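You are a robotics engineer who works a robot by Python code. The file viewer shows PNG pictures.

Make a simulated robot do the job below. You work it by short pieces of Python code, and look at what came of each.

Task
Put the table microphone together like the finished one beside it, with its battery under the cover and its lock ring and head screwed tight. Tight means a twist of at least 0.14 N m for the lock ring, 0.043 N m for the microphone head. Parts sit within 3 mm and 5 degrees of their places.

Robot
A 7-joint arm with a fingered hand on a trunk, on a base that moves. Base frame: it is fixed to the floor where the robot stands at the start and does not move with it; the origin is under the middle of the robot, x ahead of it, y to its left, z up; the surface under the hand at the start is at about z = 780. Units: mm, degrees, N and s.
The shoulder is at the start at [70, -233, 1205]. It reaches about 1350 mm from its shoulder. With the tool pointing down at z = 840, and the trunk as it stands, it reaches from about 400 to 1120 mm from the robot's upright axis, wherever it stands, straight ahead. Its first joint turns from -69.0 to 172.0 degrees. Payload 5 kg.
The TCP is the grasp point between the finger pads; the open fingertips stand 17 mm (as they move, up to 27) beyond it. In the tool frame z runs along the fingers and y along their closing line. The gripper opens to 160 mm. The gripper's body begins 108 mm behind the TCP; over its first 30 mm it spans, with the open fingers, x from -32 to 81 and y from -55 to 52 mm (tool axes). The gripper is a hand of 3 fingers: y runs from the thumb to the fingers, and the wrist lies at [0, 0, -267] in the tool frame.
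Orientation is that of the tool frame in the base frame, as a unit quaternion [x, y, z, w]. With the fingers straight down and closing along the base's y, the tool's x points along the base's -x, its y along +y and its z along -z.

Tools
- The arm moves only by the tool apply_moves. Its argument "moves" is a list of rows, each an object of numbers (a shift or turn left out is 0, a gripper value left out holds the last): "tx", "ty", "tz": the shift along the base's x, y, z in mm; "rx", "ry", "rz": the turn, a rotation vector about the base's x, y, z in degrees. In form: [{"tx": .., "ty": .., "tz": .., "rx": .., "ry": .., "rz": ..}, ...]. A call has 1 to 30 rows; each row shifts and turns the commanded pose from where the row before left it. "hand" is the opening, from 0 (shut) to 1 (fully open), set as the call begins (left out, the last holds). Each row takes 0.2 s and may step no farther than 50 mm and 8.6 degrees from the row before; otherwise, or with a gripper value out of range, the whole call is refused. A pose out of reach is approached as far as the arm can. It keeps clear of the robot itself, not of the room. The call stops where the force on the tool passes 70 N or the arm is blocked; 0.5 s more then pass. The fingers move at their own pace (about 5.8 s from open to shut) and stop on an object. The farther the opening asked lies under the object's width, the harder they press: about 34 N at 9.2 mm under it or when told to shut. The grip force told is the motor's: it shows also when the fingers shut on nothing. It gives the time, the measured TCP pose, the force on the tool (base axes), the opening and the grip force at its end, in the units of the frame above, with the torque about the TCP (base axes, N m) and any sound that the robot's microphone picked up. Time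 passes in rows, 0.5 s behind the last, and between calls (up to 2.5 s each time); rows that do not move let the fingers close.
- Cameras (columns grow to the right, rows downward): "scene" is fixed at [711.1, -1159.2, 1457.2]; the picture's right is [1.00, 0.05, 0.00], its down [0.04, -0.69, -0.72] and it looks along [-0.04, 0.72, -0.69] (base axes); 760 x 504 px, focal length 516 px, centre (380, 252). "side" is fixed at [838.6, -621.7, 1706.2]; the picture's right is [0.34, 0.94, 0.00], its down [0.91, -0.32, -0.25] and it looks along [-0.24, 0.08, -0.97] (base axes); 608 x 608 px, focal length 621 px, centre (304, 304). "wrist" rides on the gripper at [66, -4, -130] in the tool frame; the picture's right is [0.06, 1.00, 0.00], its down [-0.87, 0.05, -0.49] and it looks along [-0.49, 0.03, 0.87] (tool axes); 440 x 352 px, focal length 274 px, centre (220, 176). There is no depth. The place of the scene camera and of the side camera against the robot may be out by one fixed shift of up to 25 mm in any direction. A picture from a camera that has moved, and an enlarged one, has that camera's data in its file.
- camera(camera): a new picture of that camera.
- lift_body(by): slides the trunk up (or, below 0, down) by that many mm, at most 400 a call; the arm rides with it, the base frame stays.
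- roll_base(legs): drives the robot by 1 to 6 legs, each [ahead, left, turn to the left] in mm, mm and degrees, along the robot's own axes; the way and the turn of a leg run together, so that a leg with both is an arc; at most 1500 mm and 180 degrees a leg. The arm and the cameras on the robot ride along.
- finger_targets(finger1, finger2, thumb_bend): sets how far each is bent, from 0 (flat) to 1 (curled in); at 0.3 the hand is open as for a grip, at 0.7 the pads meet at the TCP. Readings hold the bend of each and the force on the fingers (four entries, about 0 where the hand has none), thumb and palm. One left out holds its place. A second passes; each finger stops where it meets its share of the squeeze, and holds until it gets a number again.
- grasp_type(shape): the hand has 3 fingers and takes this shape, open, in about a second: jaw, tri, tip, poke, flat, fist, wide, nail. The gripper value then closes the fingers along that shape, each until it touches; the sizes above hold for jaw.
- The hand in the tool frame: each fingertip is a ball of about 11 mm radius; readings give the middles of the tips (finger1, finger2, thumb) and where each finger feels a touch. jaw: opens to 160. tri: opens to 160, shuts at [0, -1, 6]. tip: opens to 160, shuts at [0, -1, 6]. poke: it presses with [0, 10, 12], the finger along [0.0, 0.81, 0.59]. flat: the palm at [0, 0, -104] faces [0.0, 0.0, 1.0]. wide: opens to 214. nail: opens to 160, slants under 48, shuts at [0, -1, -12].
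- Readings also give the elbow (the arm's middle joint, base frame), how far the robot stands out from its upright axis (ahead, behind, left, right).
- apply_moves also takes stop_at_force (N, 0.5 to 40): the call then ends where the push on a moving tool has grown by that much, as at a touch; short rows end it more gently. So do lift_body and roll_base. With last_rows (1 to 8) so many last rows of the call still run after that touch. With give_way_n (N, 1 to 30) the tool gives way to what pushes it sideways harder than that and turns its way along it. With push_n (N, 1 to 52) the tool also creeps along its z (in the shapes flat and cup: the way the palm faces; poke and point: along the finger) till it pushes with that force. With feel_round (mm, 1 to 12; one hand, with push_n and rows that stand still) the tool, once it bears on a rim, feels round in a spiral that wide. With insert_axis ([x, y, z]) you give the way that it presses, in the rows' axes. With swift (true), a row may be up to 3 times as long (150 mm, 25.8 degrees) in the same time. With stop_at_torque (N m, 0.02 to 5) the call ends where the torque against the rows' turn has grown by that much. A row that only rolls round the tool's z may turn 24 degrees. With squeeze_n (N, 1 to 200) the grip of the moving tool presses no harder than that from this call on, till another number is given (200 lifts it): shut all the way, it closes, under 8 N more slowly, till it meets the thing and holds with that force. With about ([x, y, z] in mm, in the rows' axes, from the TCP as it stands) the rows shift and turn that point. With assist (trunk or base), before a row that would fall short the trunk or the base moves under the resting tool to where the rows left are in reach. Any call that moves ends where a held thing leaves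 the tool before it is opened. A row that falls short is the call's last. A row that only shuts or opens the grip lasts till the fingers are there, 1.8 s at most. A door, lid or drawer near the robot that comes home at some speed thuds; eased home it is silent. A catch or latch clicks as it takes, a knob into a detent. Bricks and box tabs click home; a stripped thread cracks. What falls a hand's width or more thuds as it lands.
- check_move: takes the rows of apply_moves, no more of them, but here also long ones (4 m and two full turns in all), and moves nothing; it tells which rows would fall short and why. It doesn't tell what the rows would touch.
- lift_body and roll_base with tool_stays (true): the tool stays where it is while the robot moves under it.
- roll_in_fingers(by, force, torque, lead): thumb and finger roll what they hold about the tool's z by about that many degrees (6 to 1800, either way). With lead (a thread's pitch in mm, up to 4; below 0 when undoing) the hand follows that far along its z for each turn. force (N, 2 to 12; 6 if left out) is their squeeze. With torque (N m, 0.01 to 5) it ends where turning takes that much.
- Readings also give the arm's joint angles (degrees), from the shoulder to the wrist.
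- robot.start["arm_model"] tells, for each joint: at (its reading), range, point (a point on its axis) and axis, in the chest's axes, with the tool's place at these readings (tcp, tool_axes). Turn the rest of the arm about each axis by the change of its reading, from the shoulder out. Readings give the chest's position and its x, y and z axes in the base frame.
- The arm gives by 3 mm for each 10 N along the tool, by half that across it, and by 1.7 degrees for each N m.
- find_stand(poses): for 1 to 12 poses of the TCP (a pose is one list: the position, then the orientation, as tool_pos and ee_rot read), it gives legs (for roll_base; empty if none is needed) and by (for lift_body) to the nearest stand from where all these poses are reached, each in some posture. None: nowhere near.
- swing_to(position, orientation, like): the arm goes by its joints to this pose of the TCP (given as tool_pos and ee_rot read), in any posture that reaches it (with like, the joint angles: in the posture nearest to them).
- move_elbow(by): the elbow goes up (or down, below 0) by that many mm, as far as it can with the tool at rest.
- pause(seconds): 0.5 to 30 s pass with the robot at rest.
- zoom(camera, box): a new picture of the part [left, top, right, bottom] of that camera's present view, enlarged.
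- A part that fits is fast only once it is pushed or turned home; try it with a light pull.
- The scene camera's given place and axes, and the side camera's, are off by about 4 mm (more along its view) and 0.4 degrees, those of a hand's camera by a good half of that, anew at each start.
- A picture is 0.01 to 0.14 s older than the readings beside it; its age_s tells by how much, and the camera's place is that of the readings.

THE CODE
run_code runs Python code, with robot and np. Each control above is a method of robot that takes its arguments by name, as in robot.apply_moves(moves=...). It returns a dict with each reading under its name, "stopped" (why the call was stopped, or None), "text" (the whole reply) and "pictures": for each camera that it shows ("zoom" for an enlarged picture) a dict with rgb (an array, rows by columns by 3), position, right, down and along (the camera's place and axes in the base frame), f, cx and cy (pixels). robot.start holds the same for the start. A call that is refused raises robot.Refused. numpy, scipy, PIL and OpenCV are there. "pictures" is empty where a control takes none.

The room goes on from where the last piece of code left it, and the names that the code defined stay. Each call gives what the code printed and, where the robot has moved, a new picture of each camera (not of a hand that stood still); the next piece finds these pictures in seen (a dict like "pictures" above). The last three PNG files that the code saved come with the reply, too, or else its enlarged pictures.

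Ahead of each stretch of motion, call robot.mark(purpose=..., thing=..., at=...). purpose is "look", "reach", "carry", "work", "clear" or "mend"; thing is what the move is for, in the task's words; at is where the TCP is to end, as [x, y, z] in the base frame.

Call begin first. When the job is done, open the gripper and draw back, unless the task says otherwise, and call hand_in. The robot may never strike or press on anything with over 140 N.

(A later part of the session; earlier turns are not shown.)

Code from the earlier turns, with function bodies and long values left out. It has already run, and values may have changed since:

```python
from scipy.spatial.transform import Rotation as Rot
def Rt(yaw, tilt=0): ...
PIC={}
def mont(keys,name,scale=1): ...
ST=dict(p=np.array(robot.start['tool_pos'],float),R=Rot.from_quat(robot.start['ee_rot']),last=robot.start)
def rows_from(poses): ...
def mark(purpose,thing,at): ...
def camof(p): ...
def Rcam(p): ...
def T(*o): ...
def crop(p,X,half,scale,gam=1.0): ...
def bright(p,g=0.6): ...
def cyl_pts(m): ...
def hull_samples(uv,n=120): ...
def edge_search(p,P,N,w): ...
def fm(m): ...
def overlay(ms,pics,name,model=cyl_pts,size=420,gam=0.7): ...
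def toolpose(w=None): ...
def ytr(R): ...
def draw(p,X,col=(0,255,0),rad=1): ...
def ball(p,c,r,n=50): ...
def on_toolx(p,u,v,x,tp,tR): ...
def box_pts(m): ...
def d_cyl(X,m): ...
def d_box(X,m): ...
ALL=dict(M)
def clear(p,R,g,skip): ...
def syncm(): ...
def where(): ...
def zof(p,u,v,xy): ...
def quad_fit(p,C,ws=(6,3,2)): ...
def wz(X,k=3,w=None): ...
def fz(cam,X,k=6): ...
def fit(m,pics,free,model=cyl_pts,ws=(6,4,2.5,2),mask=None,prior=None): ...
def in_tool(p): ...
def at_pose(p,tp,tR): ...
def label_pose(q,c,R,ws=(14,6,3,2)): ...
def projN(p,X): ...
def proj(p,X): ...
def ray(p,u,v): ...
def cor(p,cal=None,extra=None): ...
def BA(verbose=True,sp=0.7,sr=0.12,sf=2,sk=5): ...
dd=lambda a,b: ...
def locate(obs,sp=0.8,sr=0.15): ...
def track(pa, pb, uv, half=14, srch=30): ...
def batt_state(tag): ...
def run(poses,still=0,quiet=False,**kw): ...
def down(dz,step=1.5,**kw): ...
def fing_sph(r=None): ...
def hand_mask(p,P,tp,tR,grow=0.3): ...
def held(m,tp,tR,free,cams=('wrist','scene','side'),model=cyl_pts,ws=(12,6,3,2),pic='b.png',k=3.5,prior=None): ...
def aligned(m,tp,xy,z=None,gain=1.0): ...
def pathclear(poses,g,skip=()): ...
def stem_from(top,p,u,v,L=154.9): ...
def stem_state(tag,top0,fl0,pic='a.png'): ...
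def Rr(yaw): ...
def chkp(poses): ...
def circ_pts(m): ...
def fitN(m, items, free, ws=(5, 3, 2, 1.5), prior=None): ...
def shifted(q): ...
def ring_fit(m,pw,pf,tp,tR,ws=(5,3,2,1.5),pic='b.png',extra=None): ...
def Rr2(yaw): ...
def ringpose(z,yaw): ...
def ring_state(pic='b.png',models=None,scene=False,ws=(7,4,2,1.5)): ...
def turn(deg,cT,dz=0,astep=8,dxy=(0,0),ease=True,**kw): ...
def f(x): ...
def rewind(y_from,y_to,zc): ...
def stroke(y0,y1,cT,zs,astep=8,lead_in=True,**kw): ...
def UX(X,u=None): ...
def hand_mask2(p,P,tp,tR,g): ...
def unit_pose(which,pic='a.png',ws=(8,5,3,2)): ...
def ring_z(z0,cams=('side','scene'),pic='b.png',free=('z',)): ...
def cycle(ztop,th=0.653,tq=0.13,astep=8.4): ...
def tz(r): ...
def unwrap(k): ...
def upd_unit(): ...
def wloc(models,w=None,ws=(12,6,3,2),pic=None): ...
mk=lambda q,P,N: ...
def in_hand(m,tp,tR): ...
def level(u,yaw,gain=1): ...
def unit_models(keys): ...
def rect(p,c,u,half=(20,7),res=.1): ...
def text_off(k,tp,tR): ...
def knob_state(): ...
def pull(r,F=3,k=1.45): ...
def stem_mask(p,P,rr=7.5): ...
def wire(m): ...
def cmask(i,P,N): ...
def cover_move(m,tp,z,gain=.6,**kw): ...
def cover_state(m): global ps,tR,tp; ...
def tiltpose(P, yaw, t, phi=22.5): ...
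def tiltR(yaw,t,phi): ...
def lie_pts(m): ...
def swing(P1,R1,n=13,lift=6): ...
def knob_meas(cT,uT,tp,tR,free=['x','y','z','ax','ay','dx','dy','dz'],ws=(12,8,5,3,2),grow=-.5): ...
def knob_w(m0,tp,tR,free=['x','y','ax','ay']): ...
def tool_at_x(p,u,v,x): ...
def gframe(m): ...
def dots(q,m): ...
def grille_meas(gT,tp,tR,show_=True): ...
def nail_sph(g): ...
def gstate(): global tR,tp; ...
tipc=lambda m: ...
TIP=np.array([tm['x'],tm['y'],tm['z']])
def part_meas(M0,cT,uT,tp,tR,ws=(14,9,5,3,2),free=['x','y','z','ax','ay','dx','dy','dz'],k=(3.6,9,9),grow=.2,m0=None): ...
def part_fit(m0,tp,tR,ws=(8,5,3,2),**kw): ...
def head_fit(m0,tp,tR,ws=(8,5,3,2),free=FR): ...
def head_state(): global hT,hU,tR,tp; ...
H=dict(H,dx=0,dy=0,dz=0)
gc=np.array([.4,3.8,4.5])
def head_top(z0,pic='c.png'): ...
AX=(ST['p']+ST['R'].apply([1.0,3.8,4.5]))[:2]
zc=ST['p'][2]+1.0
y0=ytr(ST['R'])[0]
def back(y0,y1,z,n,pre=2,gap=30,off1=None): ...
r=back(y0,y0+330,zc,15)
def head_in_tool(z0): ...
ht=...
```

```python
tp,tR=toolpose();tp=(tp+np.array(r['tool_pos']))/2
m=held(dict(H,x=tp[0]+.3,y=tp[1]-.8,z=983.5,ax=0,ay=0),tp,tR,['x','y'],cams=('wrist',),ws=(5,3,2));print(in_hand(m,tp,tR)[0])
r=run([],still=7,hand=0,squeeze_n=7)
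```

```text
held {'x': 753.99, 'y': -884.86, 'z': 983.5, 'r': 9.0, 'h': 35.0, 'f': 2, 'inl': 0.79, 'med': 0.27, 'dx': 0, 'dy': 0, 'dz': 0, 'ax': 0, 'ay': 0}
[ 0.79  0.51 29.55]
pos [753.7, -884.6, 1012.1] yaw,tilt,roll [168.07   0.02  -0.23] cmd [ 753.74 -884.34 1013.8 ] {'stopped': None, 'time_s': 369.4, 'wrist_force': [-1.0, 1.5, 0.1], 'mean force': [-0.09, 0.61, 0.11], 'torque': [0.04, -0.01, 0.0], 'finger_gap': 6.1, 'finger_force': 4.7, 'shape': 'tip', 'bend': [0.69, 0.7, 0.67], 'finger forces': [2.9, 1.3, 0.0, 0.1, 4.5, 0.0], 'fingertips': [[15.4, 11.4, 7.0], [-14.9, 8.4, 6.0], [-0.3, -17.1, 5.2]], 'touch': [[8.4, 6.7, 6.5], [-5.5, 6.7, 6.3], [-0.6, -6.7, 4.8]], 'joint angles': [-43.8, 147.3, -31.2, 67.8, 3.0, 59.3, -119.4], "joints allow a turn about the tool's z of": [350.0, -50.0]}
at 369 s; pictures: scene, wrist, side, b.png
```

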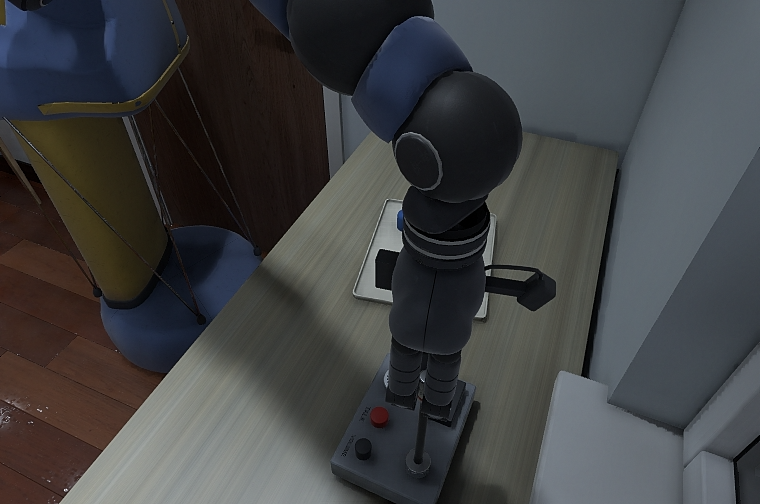

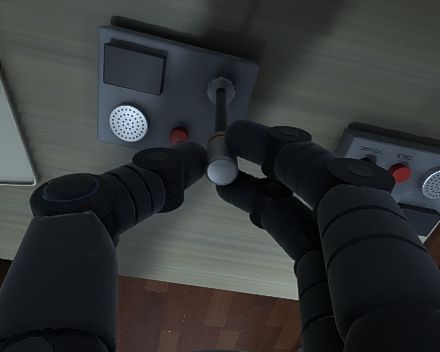

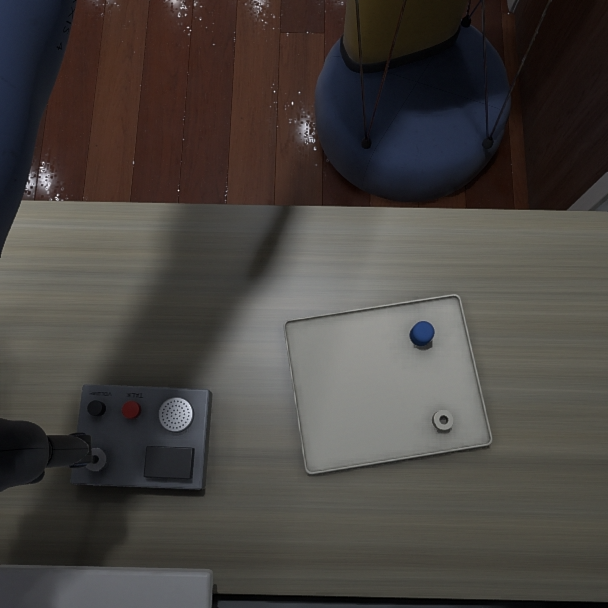

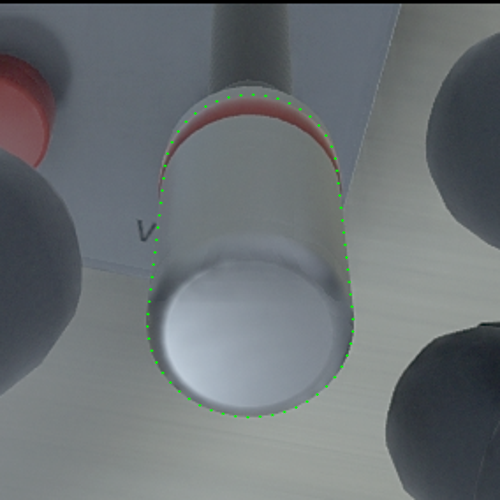

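```python
gc=np.array([.6,1.3,5])
def stroke(deg,dz,dxy=(0,0),astep=12,**kw):
    try: return turn(deg,gc,dz=dz,dxy=dxy,astep=astep,**kw)
    except robot.Refused as e:
        print('refused',e);return turn(deg,gc,dz=dz,dxy=dxy,astep=8.4,**kw)
r=stroke(-130,-1.2,dxy=(-.15,.1),stop_at_torque=.055,still=2)
ht=head_top(983.5)
```

```text
pos [755.2, -887.4, 1011.9] yaw,tilt,roll [37.56  0.07  0.22] cmd [ 755.18 -886.29 1012.6 ] {'stopped': None, 'time_s': 372.3, 'wrist_force': [4.1, 0.8, 0.5], 'mean force': [3.45, 0.39, 0.81], 'torque': [-0.01, -0.02, 0.02], 'finger_gap': 6.1, 'finger_force': 7.0, 'shape': 'tip', 'bend': [0.7, 0.71, 0.67], 'finger forces': [3.6, 2.7, 0.1, 0.0, 6.9, 0.0], 'fingertips': [[14.2, 11.2, 5.9], [-14.9, 8.4, 6.0], [-0.3, -17.1, 5.2]], 'touch': [[7.9, 5.8, 6.9], [-6.7, 5.0, 5.8], [-0.5, -7.9, 5.6]], 'joint angles': [-42.9, 137.1, -6.2, 62.3, -46.5, 54.3, -24.7], "joints allow a turn about the tool's z of": [220.0, -180.0]}
head [-0.   -0.27 -5.65] 0.33
at 372 s; pictures: scene, wrist, side, c.png
```

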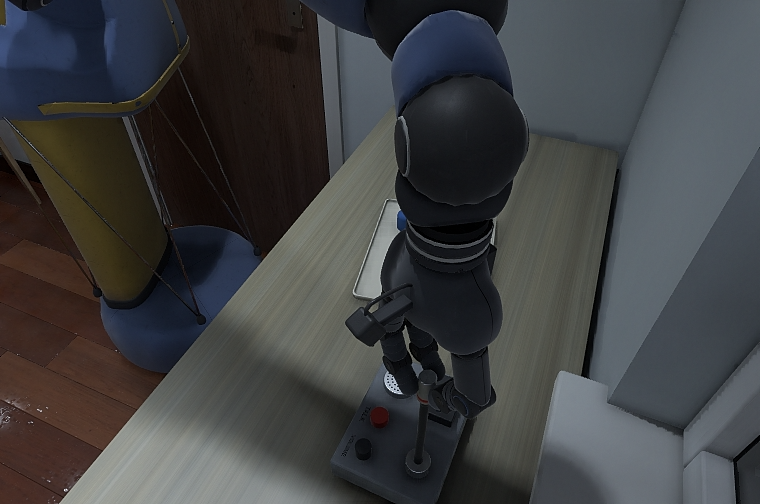

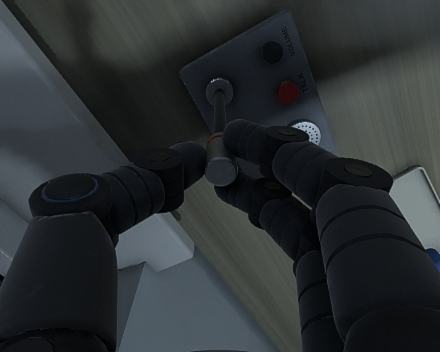

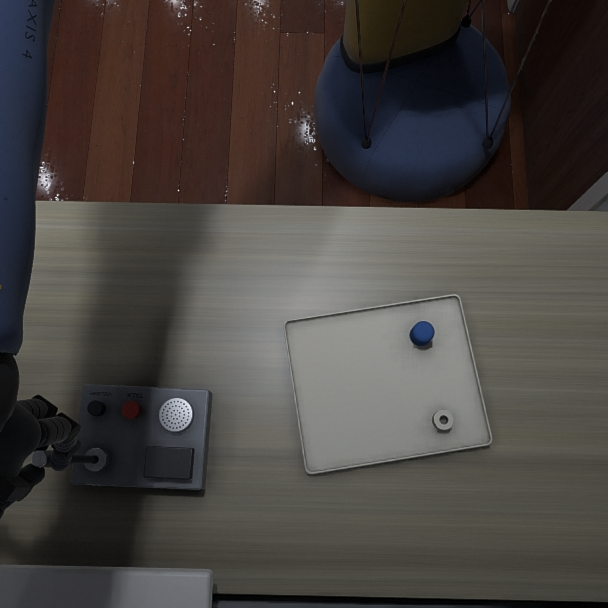

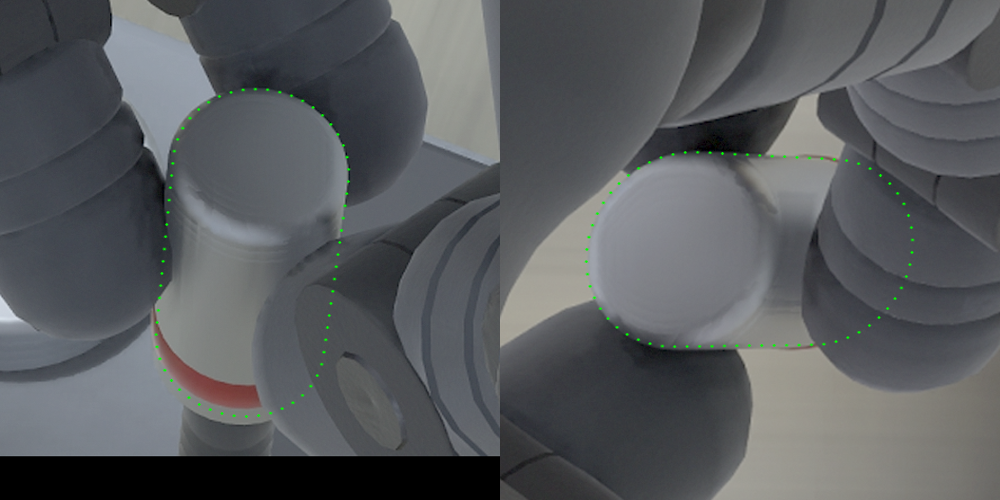

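```python
H['h']=36.0
gc=np.array([.3,1.0,5])
r=stroke(-205,-.9,dxy=(.1,.6),stop_at_torque=.055,still=2)
```

```text
pos [753.9, -884.4, 1011.7] yaw,tilt,roll [-167.48    0.2    -0.25] cmd [ 753.91 -884.18 1011.7 ] {'stopped': None, 'time_s': 376.6, 'wrist_force': [-4.1, 0.6, -0.1], 'mean force': [-3.53, 0.61, 0.24], 'torque': [0.0, 0.05, -0.02], 'finger_gap': 6.6, 'finger_force': 6.5, 'shape': 'tip', 'bend': [0.7, 0.71, 0.67], 'finger forces': [3.9, 3.7, 0.0, 0.0, 6.3, 0.1], 'fingertips': [[14.2, 11.2, 5.9], [-14.9, 8.4, 6.0], [-0.1, -18.0, 3.6]], 'touch': [[7.9, 5.8, 5.4], [-7.0, 5.3, 5.9], [0.0, -6.7, 3.5]], 'joint angles': [-48.9, 128.5, 19.4, 54.1, -75.0, 40.3, 160.1], "joints allow a turn about the tool's z of": [10.0, -360.0]}
at 377 s; pictures: scene, wrist, side
```

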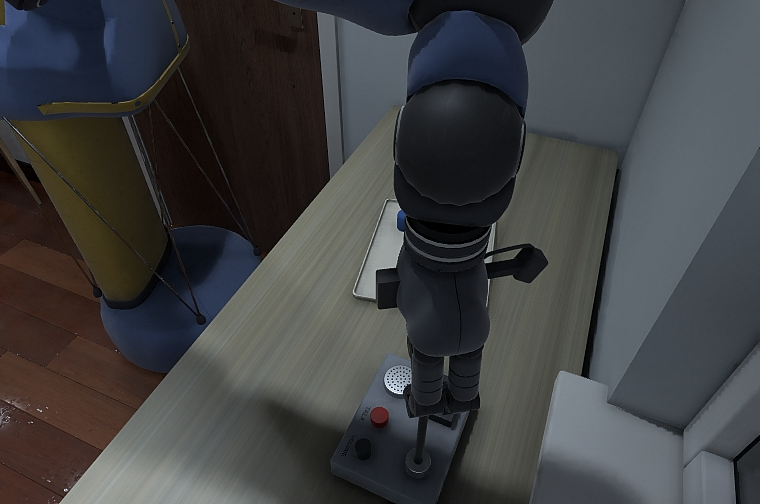

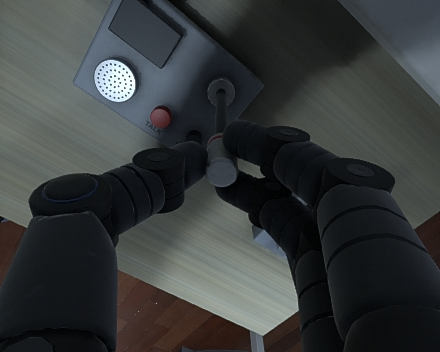

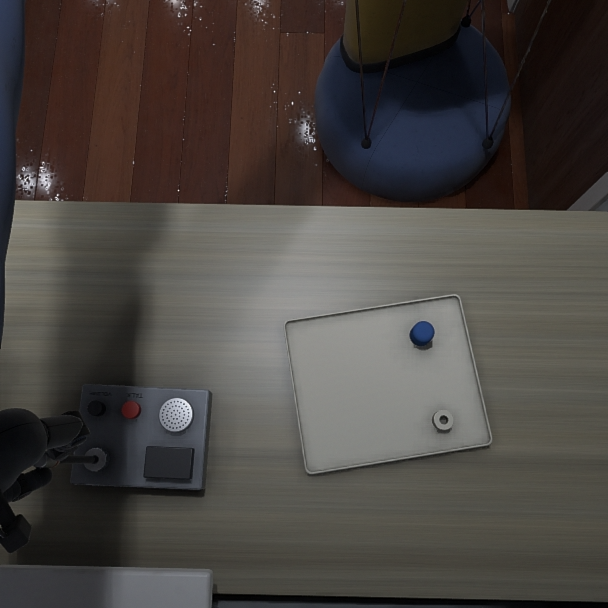

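```python
AX=np.array([753.9,-884.5]);y0=ytr(ST['R'])[0]
r=back(y0,165,1012.0,15,gap=27)
r=run([],still=6,hand=0,squeeze_n=7)
gc=np.array([.1,1.0,5])
r=stroke(-127,-.8,dxy=(.5,-.1),stop_at_torque=.055,still=2)
ht=head_top(982.2)
```

```text
pos [752.6, -885.2, 1010.5] yaw,tilt,roll [165.07   0.13  -0.1 ] cmd [ 753.9 -884.5 1012. ] {'stopped': None, 'time_s': 381.8, 'wrist_force': [0.5, 0.4, -0.1], 'torque': [0.05, 0.01, -0.01], 'finger_gap': 26.9, 'finger_force': 0.0, 'shape': 'tip', 'bend': [0.63, 0.63, 0.63], 'finger forces': [0.0, 0.0, 0.1, 0.0, 0.0, 0.0], 'fingertips': [[14.9, 23.7, 5.4], [-15.8, 23.8, 6.2], [-0.3, -25.4, 4.7]], 'joint angles': [-44.1, 147.4, -31.5, 67.7, 3.5, 59.3, -116.2], "joints allow a turn about the tool's z of": [350.0, -50.0]}
pos [752.8, -885.1, 1010.2] yaw,tilt,roll [164.94   0.11   0.02] cmd [ 753.9 -884.5 1012. ] {'stopped': None, 'time_s': 384.1, 'wrist_force': [0.6, 0.8, -0.1], 'mean force': [0.23, 0.41, 0.24], 'torque': [0.0, -0.01, 0.01], 'finger_gap': 6.6, 'finger_force': 5.4, 'shape': 'tip', 'bend': [0.69, 0.71, 0.67], 'finger forces': [2.1, 1.1, 0.1, 0.0, 3.9, 0.0], 'fingertips': [[15.1, 12.6, 6.0], [-14.8, 8.7, 6.2], [-0.2, -17.9, 4.5]], 'touch': [[8.5, 6.8, 6.1], [-6.7, 4.2, 6.3], [1.0, -7.9, 4.8]], 'joint angles': [-44.1, 147.4, -31.5, 67.7, 3.5, 59.3, -116.1], "joints allow a turn about the tool's z of": [350.0, -50.0]}
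pos [754.2, -886.7, 1010.0] yaw,tilt,roll [37.67 -0.18 -0.18] cmd [ 754.93 -886.32 1011.2 ] {'stopped': None, 'time_s': 387.1, 'wrist_force': [4.8, 1.3, 0.2], 'mean force': [3.92, 1.89, -0.06], 'torque': [0.03, 0.01, 0.05], 'finger_gap': 7.8, 'finger_force': 6.5, 'shape': 'tip', 'bend': [0.7, 0.71, 0.67], 'finger forces': [2.7, 3.7, 0.0, 0.0, 6.1, 0.1], 'fingertips': [[15.1, 11.6, 6.1], [-14.8, 8.7, 6.2], [-0.3, -17.9, 3.9]], 'touch': [[7.7, 5.6, 6.2], [-8.0, 4.1, 5.8], [1.8, -8.0, 4.2]], 'joint angles': [-42.7, 137.3, -7.1, 62.9, -45.2, 54.1, -23.9], "joints allow a turn about the tool's z of": [220.0, -180.0]}
head [-0.27 -0.95 -7.59] 0.37
at 387 s; pictures: scene, wrist, side, c.png
```

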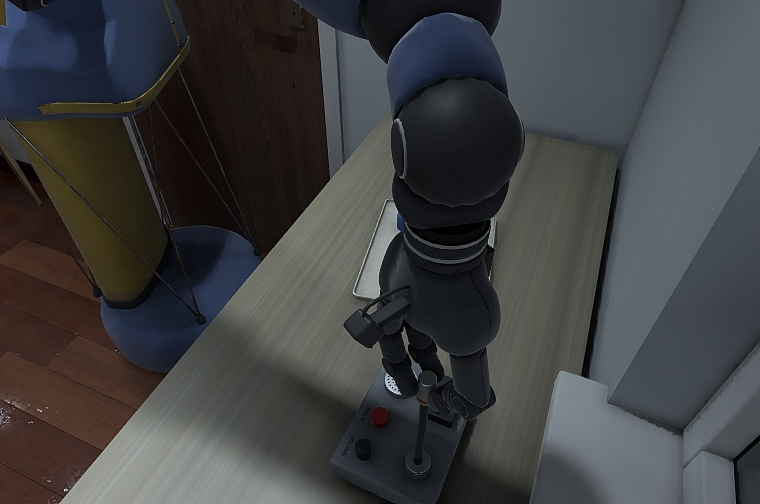

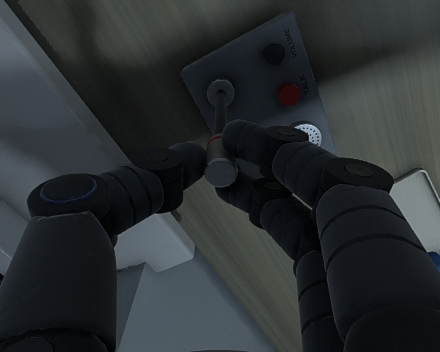

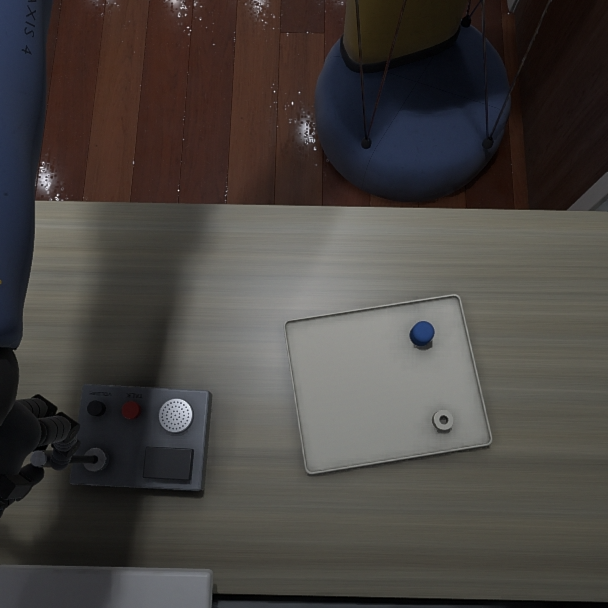

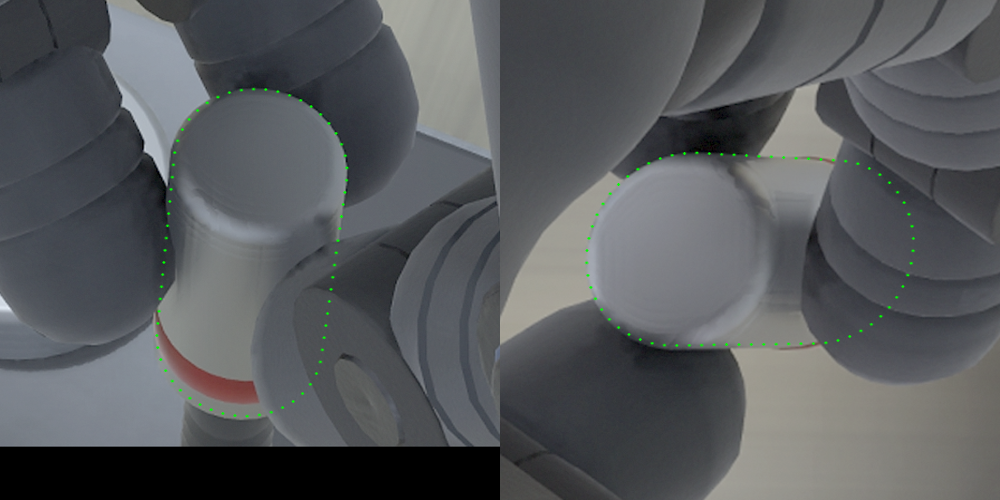

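```python
def turn2(deg,g0,g1,dz,astep=8,**kw):
    n=int(np.ceil(abs(deg)/astep));c=ST['p']+ST['R'].apply(g0);Ra=ST['R'];poses=[]
    for i in range(1,n+1):
        t=i/n;R=Rot.from_euler('z',deg*t,degrees=True)*Ra;s=min(1,i/2);poses.append((c+[0,0,dz*t]-R.apply(g0*(1-s)+g1*s),R))
    return run(poses,**kw)
g1=np.array([1.1,1.3,5])
r=turn2(-200,gc,g1,-.8,astep=9,stop_at_torque=.05,still=2);gc=g1
```

```text
pos [752.5, -883.4, 1010.5] yaw,tilt,roll [-162.05    0.17   -0.38] cmd [ 752.79 -884.7  1010.4 ] {'stopped': None, 'time_s': 392.5, 'wrist_force': [2.6, -0.4, -0.5], 'mean force': [2.33, -0.55, 0.4], 'torque': [-0.01, 0.01, -0.03], 'finger_gap': 5.7, 'finger_force': 7.4, 'shape': 'tip', 'bend': [0.7, 0.7, 0.67], 'finger forces': [6.1, 2.7, 0.0, 0.0, 4.7, 0.0], 'fingertips': [[15.1, 11.6, 6.1], [-15.8, 10.4, 5.9], [-0.1, -17.5, 5.2]], 'touch': [[8.7, 5.7, 5.3], [-8.3, 5.1, 5.7], [1.1, -6.9, 4.5]], 'joint angles': [-48.0, 128.9, 17.3, 55.0, -73.4, 41.4, 155.6], "joints allow a turn about the tool's z of": [20.0, -360.0]}
at 392 s; pictures: scene, wrist, side
```

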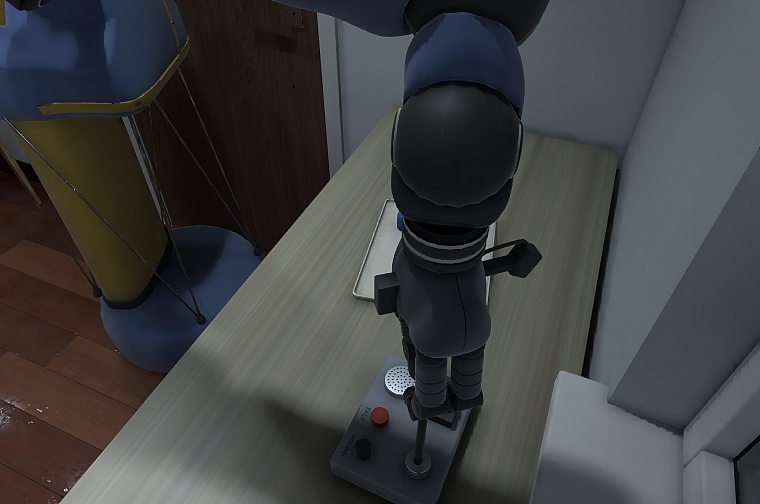

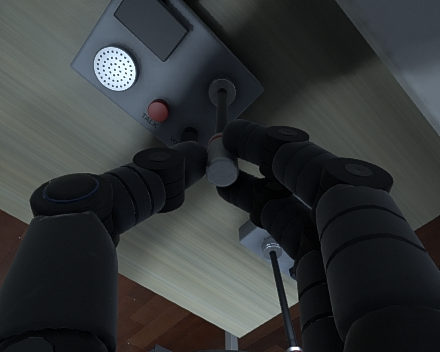

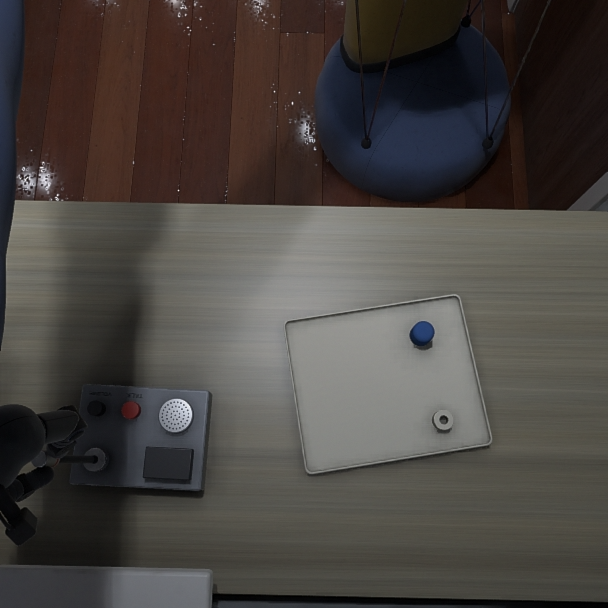

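```python
AX=np.array([754.0,-885.4]);y0=ytr(ST['R'])[0]
w=np.ones(13);w[0]=w[-1]=.45;ys=y0+(118-y0)*np.cumsum(w)/w.sum();p=np.r_[AX,1010.4]
poses=[(ST['p'],ST['R'])]*2+[(p-Rt(y).apply([0,1.5,0]),Rt(y)) for y in np.r_[y0,ys]]
r=run(poses,hand=26/160)
tp,tR=toolpose();tp=(tp+np.array(r['tool_pos']))/2;c=tp+tR.apply([0,1.5,0])
m=held(dict(H,x=c[0],y=c[1],z=981.5,ax=0,ay=0),tp,tR,['x','y'],cams=('wrist',),ws=(10,5,3,2));print(in_hand(m,tp,tR)[0])
```

```text
pos [754.3, -884.8, 1011.1] yaw,tilt,roll [118.31   0.31  -0.08] cmd [ 755.32 -884.7  1010.4 ] {'stopped': None, 'time_s': 397.0, 'wrist_force': [0.3, 0.3, 0.2], 'torque': [-0.01, 0.0, -0.02], 'finger_gap': 26.4, 'finger_force': 0.1, 'shape': 'tip', 'bend': [0.63, 0.63, 0.64], 'finger forces': [0.0, 0.1, 0.1, 0.0, 0.0, 0.1], 'fingertips': [[15.3, 24.8, 5.8], [-14.2, 23.9, 5.8], [-0.5, -25.3, 5.4]], 'joint angles': [-44.3, 147.3, -31.3, 67.5, 3.5, 59.3, -69.3], "joints allow a turn about the tool's z of": [300.0, -100.0]}
held {'x': 753.92, 'y': -885.97, 'z': 981.5, 'r': 9.0, 'h': 36.0, 'f': 2, 'inl': 0.9, 'med': 0.34, 'dx': 0, 'dy': 0, 'dz': 0, 'ax': 0, 'ay': 0}
[ 1.3   1.63 29.34]
at 397 s; pictures: scene, wrist, side, b.png
```

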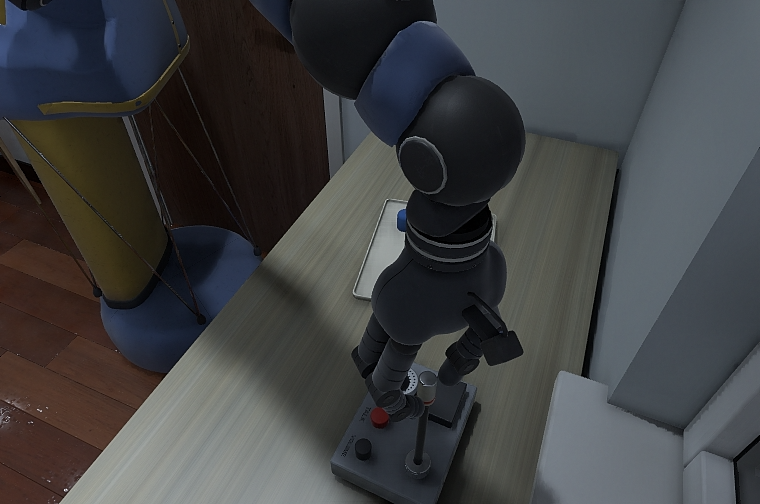

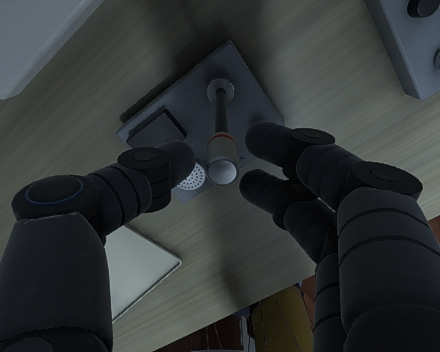

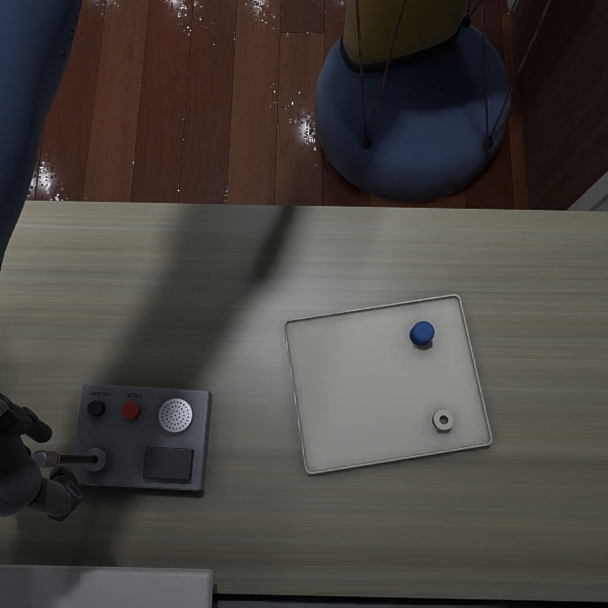

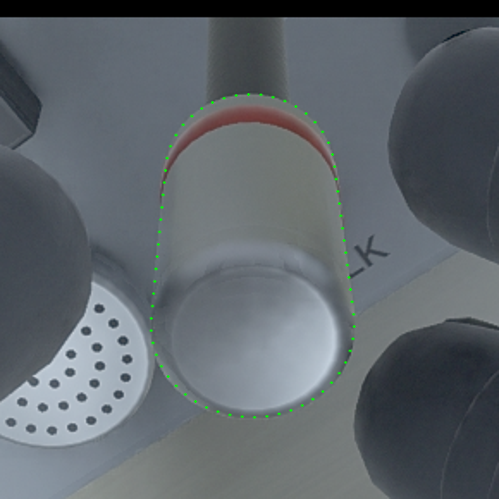

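```python
ht=head_top(981.5)
r=run([(ST['p']+ST['R'].apply([.8,-.3,0]),ST['R'])],still=6,hand=0,squeeze_n=8)
gc=np.array([.6,2.0,5])
r=stroke(-216,-.9,dxy=(.2,.6),astep=8,stop_at_torque=.055,still=1)
```

```text
head [ 0.06 -0.8  -8.34] 0.33
pos [754.8, -885.3, 1011.6] yaw,tilt,roll [117.99   0.16  -0.04] cmd [ 755.96 -885.26 1010.4 ] {'stopped': None, 'time_s': 400.0, 'wrist_force': [1.3, 1.2, -0.6], 'mean force': [0.8, 0.92, -0.11], 'torque': [0.0, -0.01, 0.01], 'finger_gap': 5.5, 'finger_force': 8.2, 'shape': 'tip', 'bend': [0.7, 0.7, 0.68], 'finger forces': [3.4, 3.4, 0.0, 0.0, 7.3, 0.0], 'fingertips': [[14.8, 11.5, 5.6], [-15.0, 9.6, 6.0], [-0.2, -16.7, 5.1]], 'touch': [[7.5, 6.8, 5.9], [-6.7, 6.2, 5.4], [0.0, -7.2, 4.7]], 'joint angles': [-44.3, 147.3, -31.3, 67.4, 3.5, 59.3, -69.0], "joints allow a turn about the tool's z of": [300.0, -100.0]}
pos [752.8, -886.7, 1009.6] yaw,tilt,roll [-97.87  -0.41   0.05] cmd [ 752.62 -886.45 1009.5 ] {'stopped': None, 'time_s': 406.2, 'wrist_force': [-0.4, 1.3, -0.1], 'torque': [0.01, -0.01, 0.01], 'finger_gap': 5.0, 'finger_force': 8.0, 'shape': 'tip', 'bend': [0.7, 0.7, 0.68], 'finger forces': [7.0, 2.9, 0.0, 0.0, 5.9, 0.0], 'fingertips': [[14.8, 11.5, 5.6], [-15.0, 9.6, 6.0], [-0.1, -15.8, 5.0]], 'touch': [[9.4, 6.2, 6.1], [-7.2, 5.7, 6.0], [1.5, -7.5, 4.5]], 'joint angles': [-46.6, 130.0, 12.6, 56.4, -69.2, 44.2, 94.2], "joints allow a turn about the tool's z of": [80.0, -320.0]}
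at 406 s; pictures: scene, wrist, side, c.png
```

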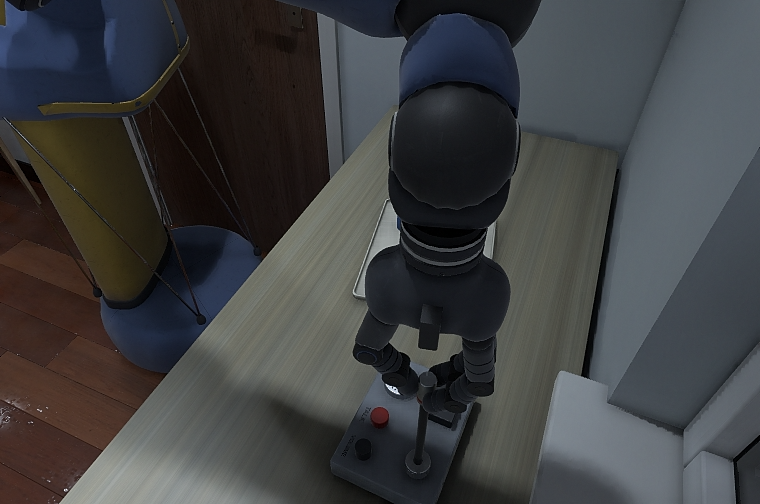

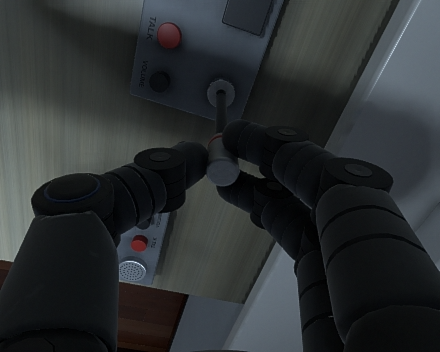

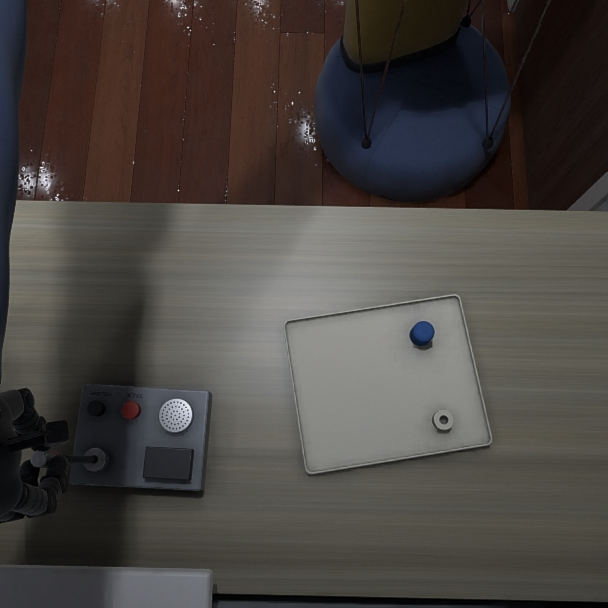

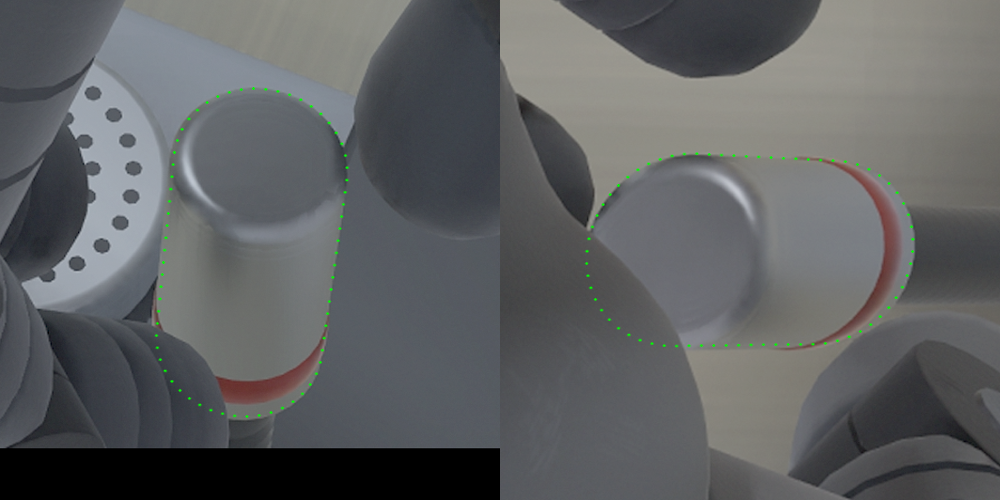

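```python
def tq(n=6):
    rs=[robot.pause(seconds=.5) for _ in range(n)];T=np.array([r_['torque'] for r_ in rs]);F=np.array([r_['wrist_force'] for r_ in rs]);ST['last']=rs[-1]
    print('Tz',T[:,2],'mean',T.mean(0).round(3).tolist(),'F',F.mean(0),'ff',np.mean([r_['finger forces'] for r_ in rs],0));return T.mean(0)
tq(6)
print(ST['last']['text'])
```

```text
Tz [0.03 0.04 0.05 0.03 0.04 0.03] mean [0.025, -0.022, 0.037] F [0.9  2.3  0.02] ff [7.78 3.2  0.02 0.   7.   0.03]
time_s: 409.2
tool_pos: [752.6, -886.7, 1009.6]
ee_rot: [0.754, 0.657, 0.003, -0.002]
wrist_force: [0.9, 2.4, -1.0]
mean force: [-0.09, 2.05, 0.19]
torque: [0.03, -0.01, 0.03]
finger_gap: 4.9
finger_force: 8.1
shape: tip
bend: [0.7, 0.7, 0.68]
finger forces: [7.8, 3.3, 0.0, 0.0, 7.0, 0.0]
fingertips: [[14.8, 11.5, 5.6], [-15.0, 9.6, 6.0], [-0.1, -15.8, 5.0]]
touch: [[9.3, 6.6, 5.9], [-7.7, 5.9, 6.3], [0.8, -7.1, 5.0]]
joint angles: [-46.6, 130.0, 12.6, 56.4, -69.2, 44.2, 94.1]
elbow: [361.7, -660.7, 1436.3]
trunk travel left (down, up): [-598.0, 342.0]
robot x, y, heading: [0.0, -2.3, -0.0]
stands out: [818.0, 280.0, 280.0, 944.0]
chest position: [5.5, -7.9, 1207.1]
chest axes: [[1.0, 0.0, -0.0041], [0.0, 1.0, 0.0062], [0.0041, -0.0062, 1.0]]
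at 409 s; pictures: scene, wrist, side
```

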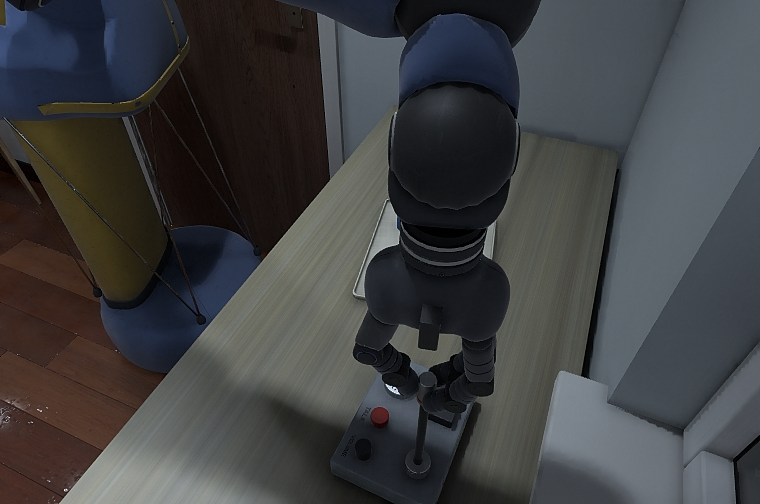

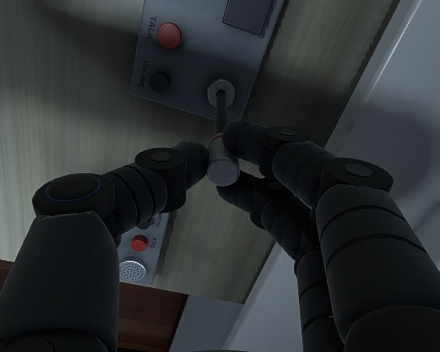

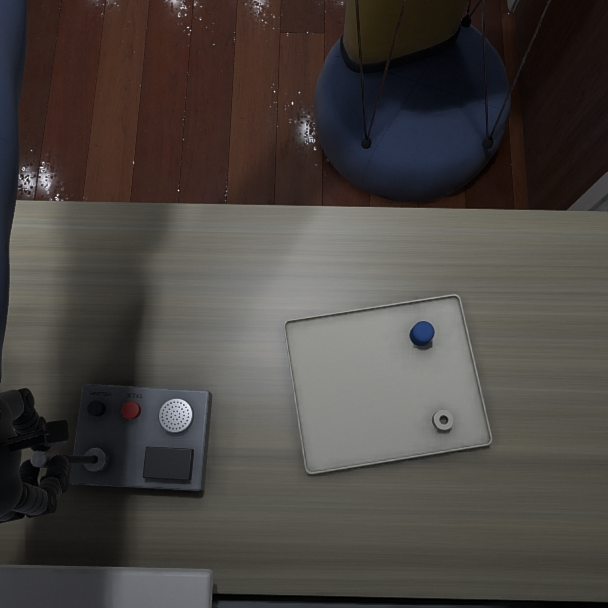

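```python
r=turn(-16,gc,dz=-.05,dxy=(.1,.4),astep=4,ease=False)
tq(5);ht=head_top(981)
```

```text
pos [751.6, -885.8, 1010.5] yaw,tilt,roll [-113.67   -0.13   -0.19] cmd [ 752.71 -885.46 1009.45] {'stopped': None, 'time_s': 411.0, 'wrist_force': [-0.2, -0.7, 0.2], 'torque': [-0.03, -0.02, 0.11], 'finger_gap': 5.6, 'finger_force': 8.5, 'shape': 'tip', 'bend': [0.7, 0.7, 0.68], 'finger forces': [6.7, 4.2, 0.0, 0.0, 6.4, 0.0], 'fingertips': [[14.8, 11.5, 5.6], [-15.0, 9.6, 6.0], [-0.1, -15.8, 5.0]], 'touch': [[8.3, 6.1, 5.4], [-7.9, 5.9, 5.6], [1.1, -7.5, 4.6]], 'joint angles': [-46.8, 129.7, 14.0, 56.3, -70.6, 43.0, 109.5], "joints allow a turn about the tool's z of": [70.0, -330.0]}
Tz [0.09 0.06 0.02 0.05 0.07] mean [-0.028, -0.006, 0.058] F [ 0.42 -1.54 -0.  ] ff [6.5  4.52 0.04 0.06 6.26 0.08]
head [-0.13 -0.94 -8.32] 0.34
at 414 s; pictures: scene, wrist, side, c.png
```

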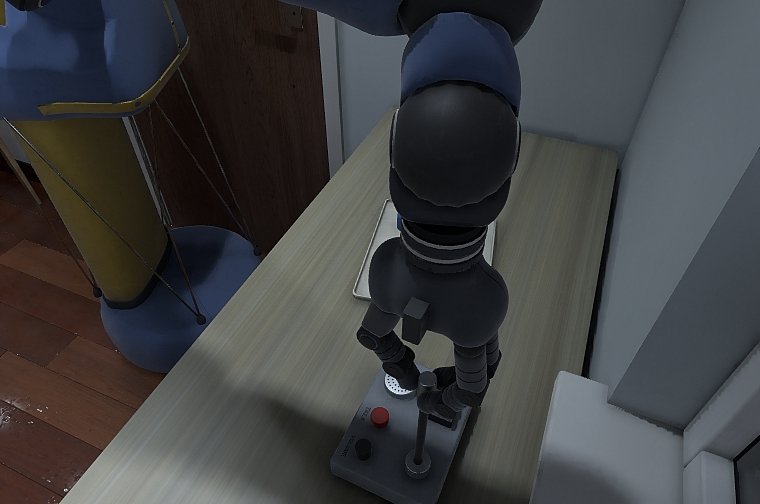

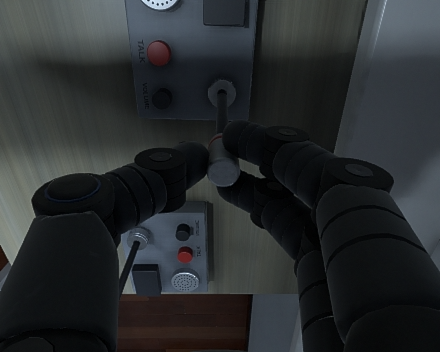

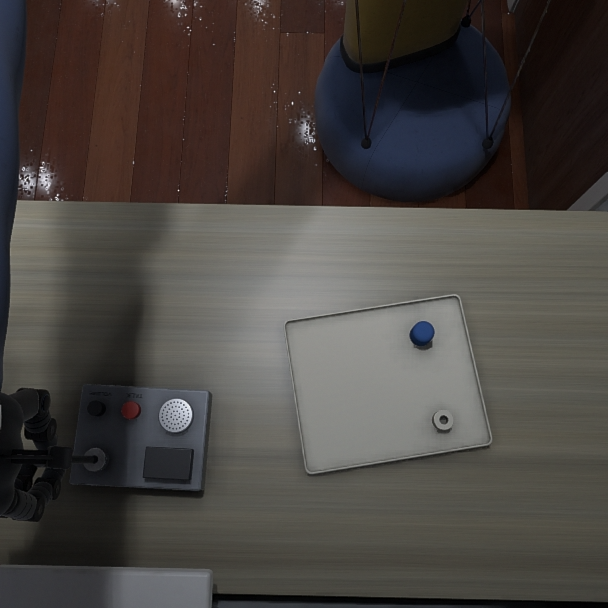

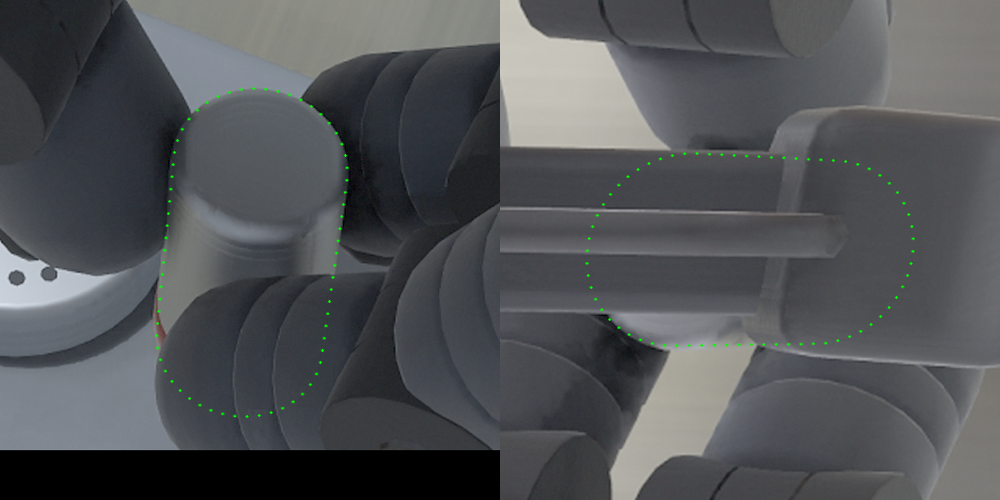

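```python
tq(8)
```

```text
Tz [0.08 0.04 0.04 0.08 0.04 0.08 0.05 0.05] mean [-0.016, -0.009, 0.057] F [ 0.33 -1.44  0.06] ff [6.5  4.51 0.05 0.03 6.29 0.03]
at 418 s; pictures: scene, wrist, side
```

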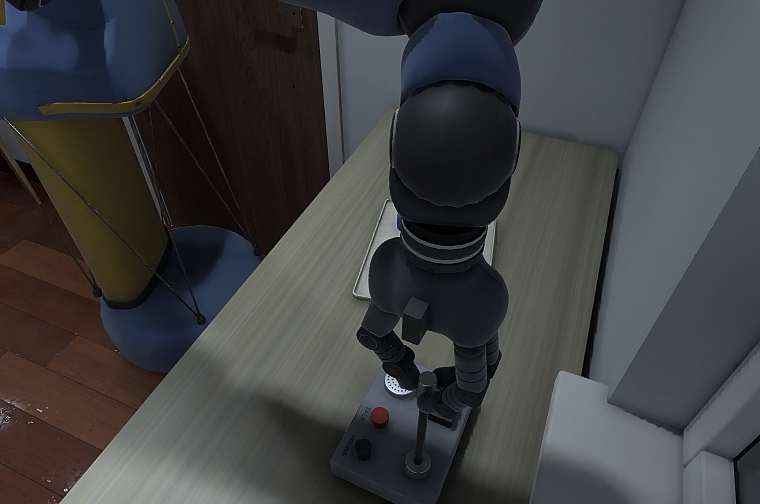

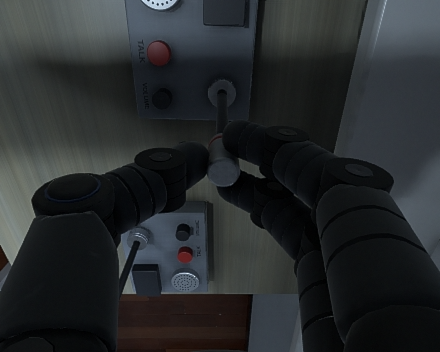

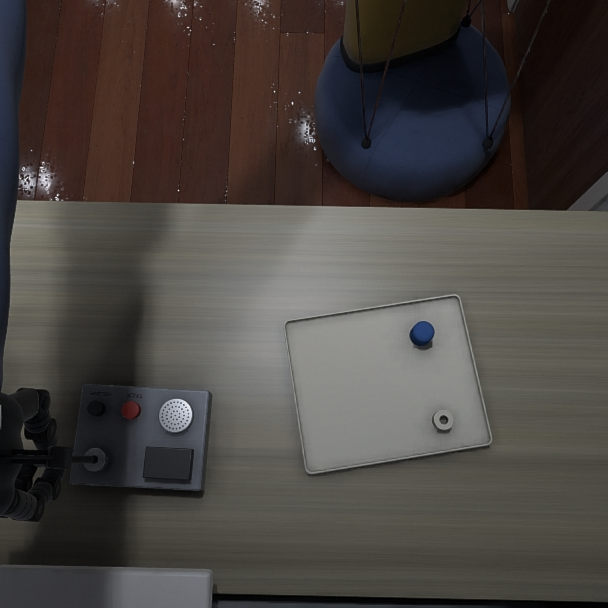

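```python
r=turn(-22,gc,dz=0,dxy=(0,-.35),astep=3.2,ease=False,squeeze_n=10.5)
tq(6)
```

```text
pos [751.4, -883.9, 1010.0] yaw,tilt,roll [-135.84   -0.02   -0.36] cmd [ 752.96 -885.06 1009.45] {'stopped': None, 'time_s': 419.8, 'wrist_force': [1.8, 1.0, 0.4], 'torque': [0.01, 0.0, 0.14], 'finger_gap': 4.3, 'finger_force': 10.8, 'shape': 'tip', 'bend': [0.71, 0.7, 0.68], 'finger forces': [10.8, 7.1, 0.0, 0.0, 8.3, 0.1], 'fingertips': [[15.0, 8.8, 4.7], [-15.0, 10.4, 6.4], [-0.2, -15.2, 5.7]], 'touch': [[7.0, 7.7, 5.7], [-7.9, 8.3, 5.8], [-0.8, -6.2, 5.2]], 'joint angles': [-46.9, 129.9, 13.9, 56.2, -70.6, 43.4, 131.6], "joints allow a turn about the tool's z of": [50.0, -350.0]}
Tz [0.15 0.11 0.12 0.13 0.11 0.14] mean [-0.023, 0.017, 0.127] F [ 1.93  1.73 -0.28] ff [11.3   6.9   0.02  0.02  8.47  0.07]
at 423 s; pictures: scene, wrist, side
```

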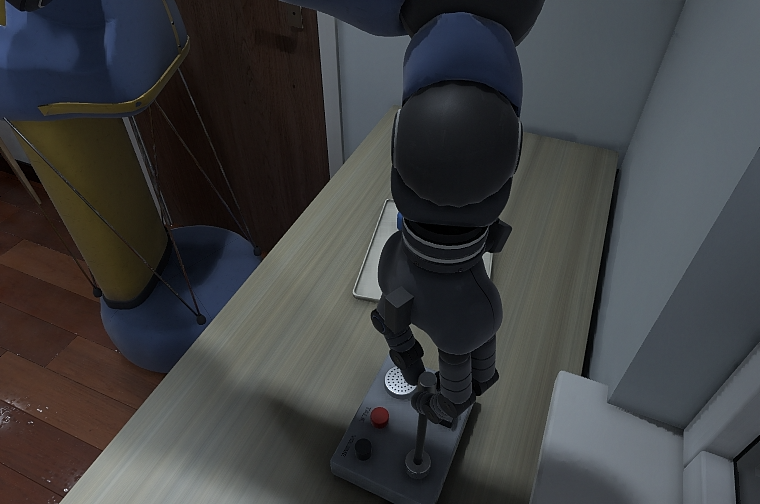

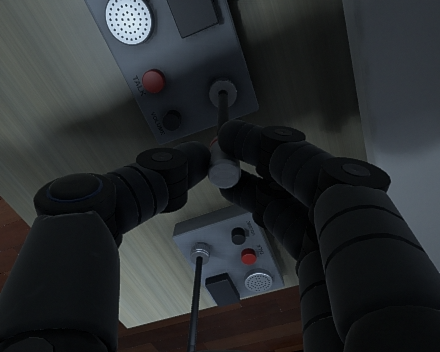

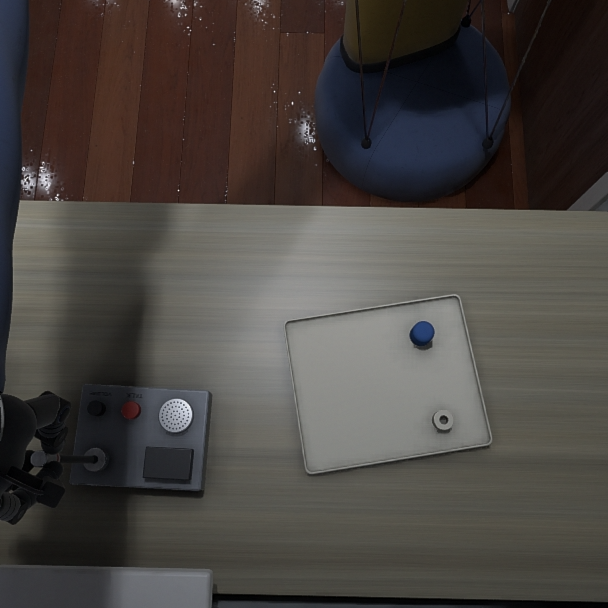

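```python
print(ST['last'].get('heard'))
mark('clear','microphone head',ST['p']+[0,0,45])
r=run([(ST['p'],ST['R']),(ST['p']+ST['R'].apply([.6,.6,0]),ST['R'])],still=3,hand=36/160)
BL=held(ALL['blue'],*toolpose(),['x','y','r','h','f'],cams=('scene','side'),ws=(8,5,3,2))
mont([bright(PIC[k],.55) for k in('fin1','fin2','fin3','fin4')],'a.png');mont([bright(PIC['fin5'],.55)],'c.png',1.6)
```

```text
None
pos [753.4, -884.1, 1011.3] yaw,tilt,roll [-136.31    0.08   -0.4 ] cmd [ 753.81 -885.07 1009.45] {'stopped': None, 'time_s': 425.2, 'wrist_force': [0.0, 0.6, -0.1], 'mean force': [0.11, -0.23, -0.14], 'torque': [-0.01, -0.01, -0.01], 'finger_gap': 37.8, 'finger_force': 0.1, 'shape': 'tip', 'bend': [0.61, 0.61, 0.6], 'finger forces': [0.1, 0.0, 0.1, 0.0, 0.0, 0.0], 'fingertips': [[14.9, 28.5, 5.4], [-15.3, 29.4, 6.0], [0.1, -30.6, 5.4]], 'joint angles': [-47.3, 130.1, 13.9, 55.7, -70.6, 43.8, 131.7], "joints allow a turn about the tool's z of": [50.0, -350.0]}
held {'x': 732.33, 'y': -399.96, 'z': 782.49, 'r': 16.01, 'h': 37.37, 'f': 9.87, 'inl': 0.71, 'med': 0.21}
at 425 s; pictures: scene, wrist, side, b.png, a.png, c.png
```

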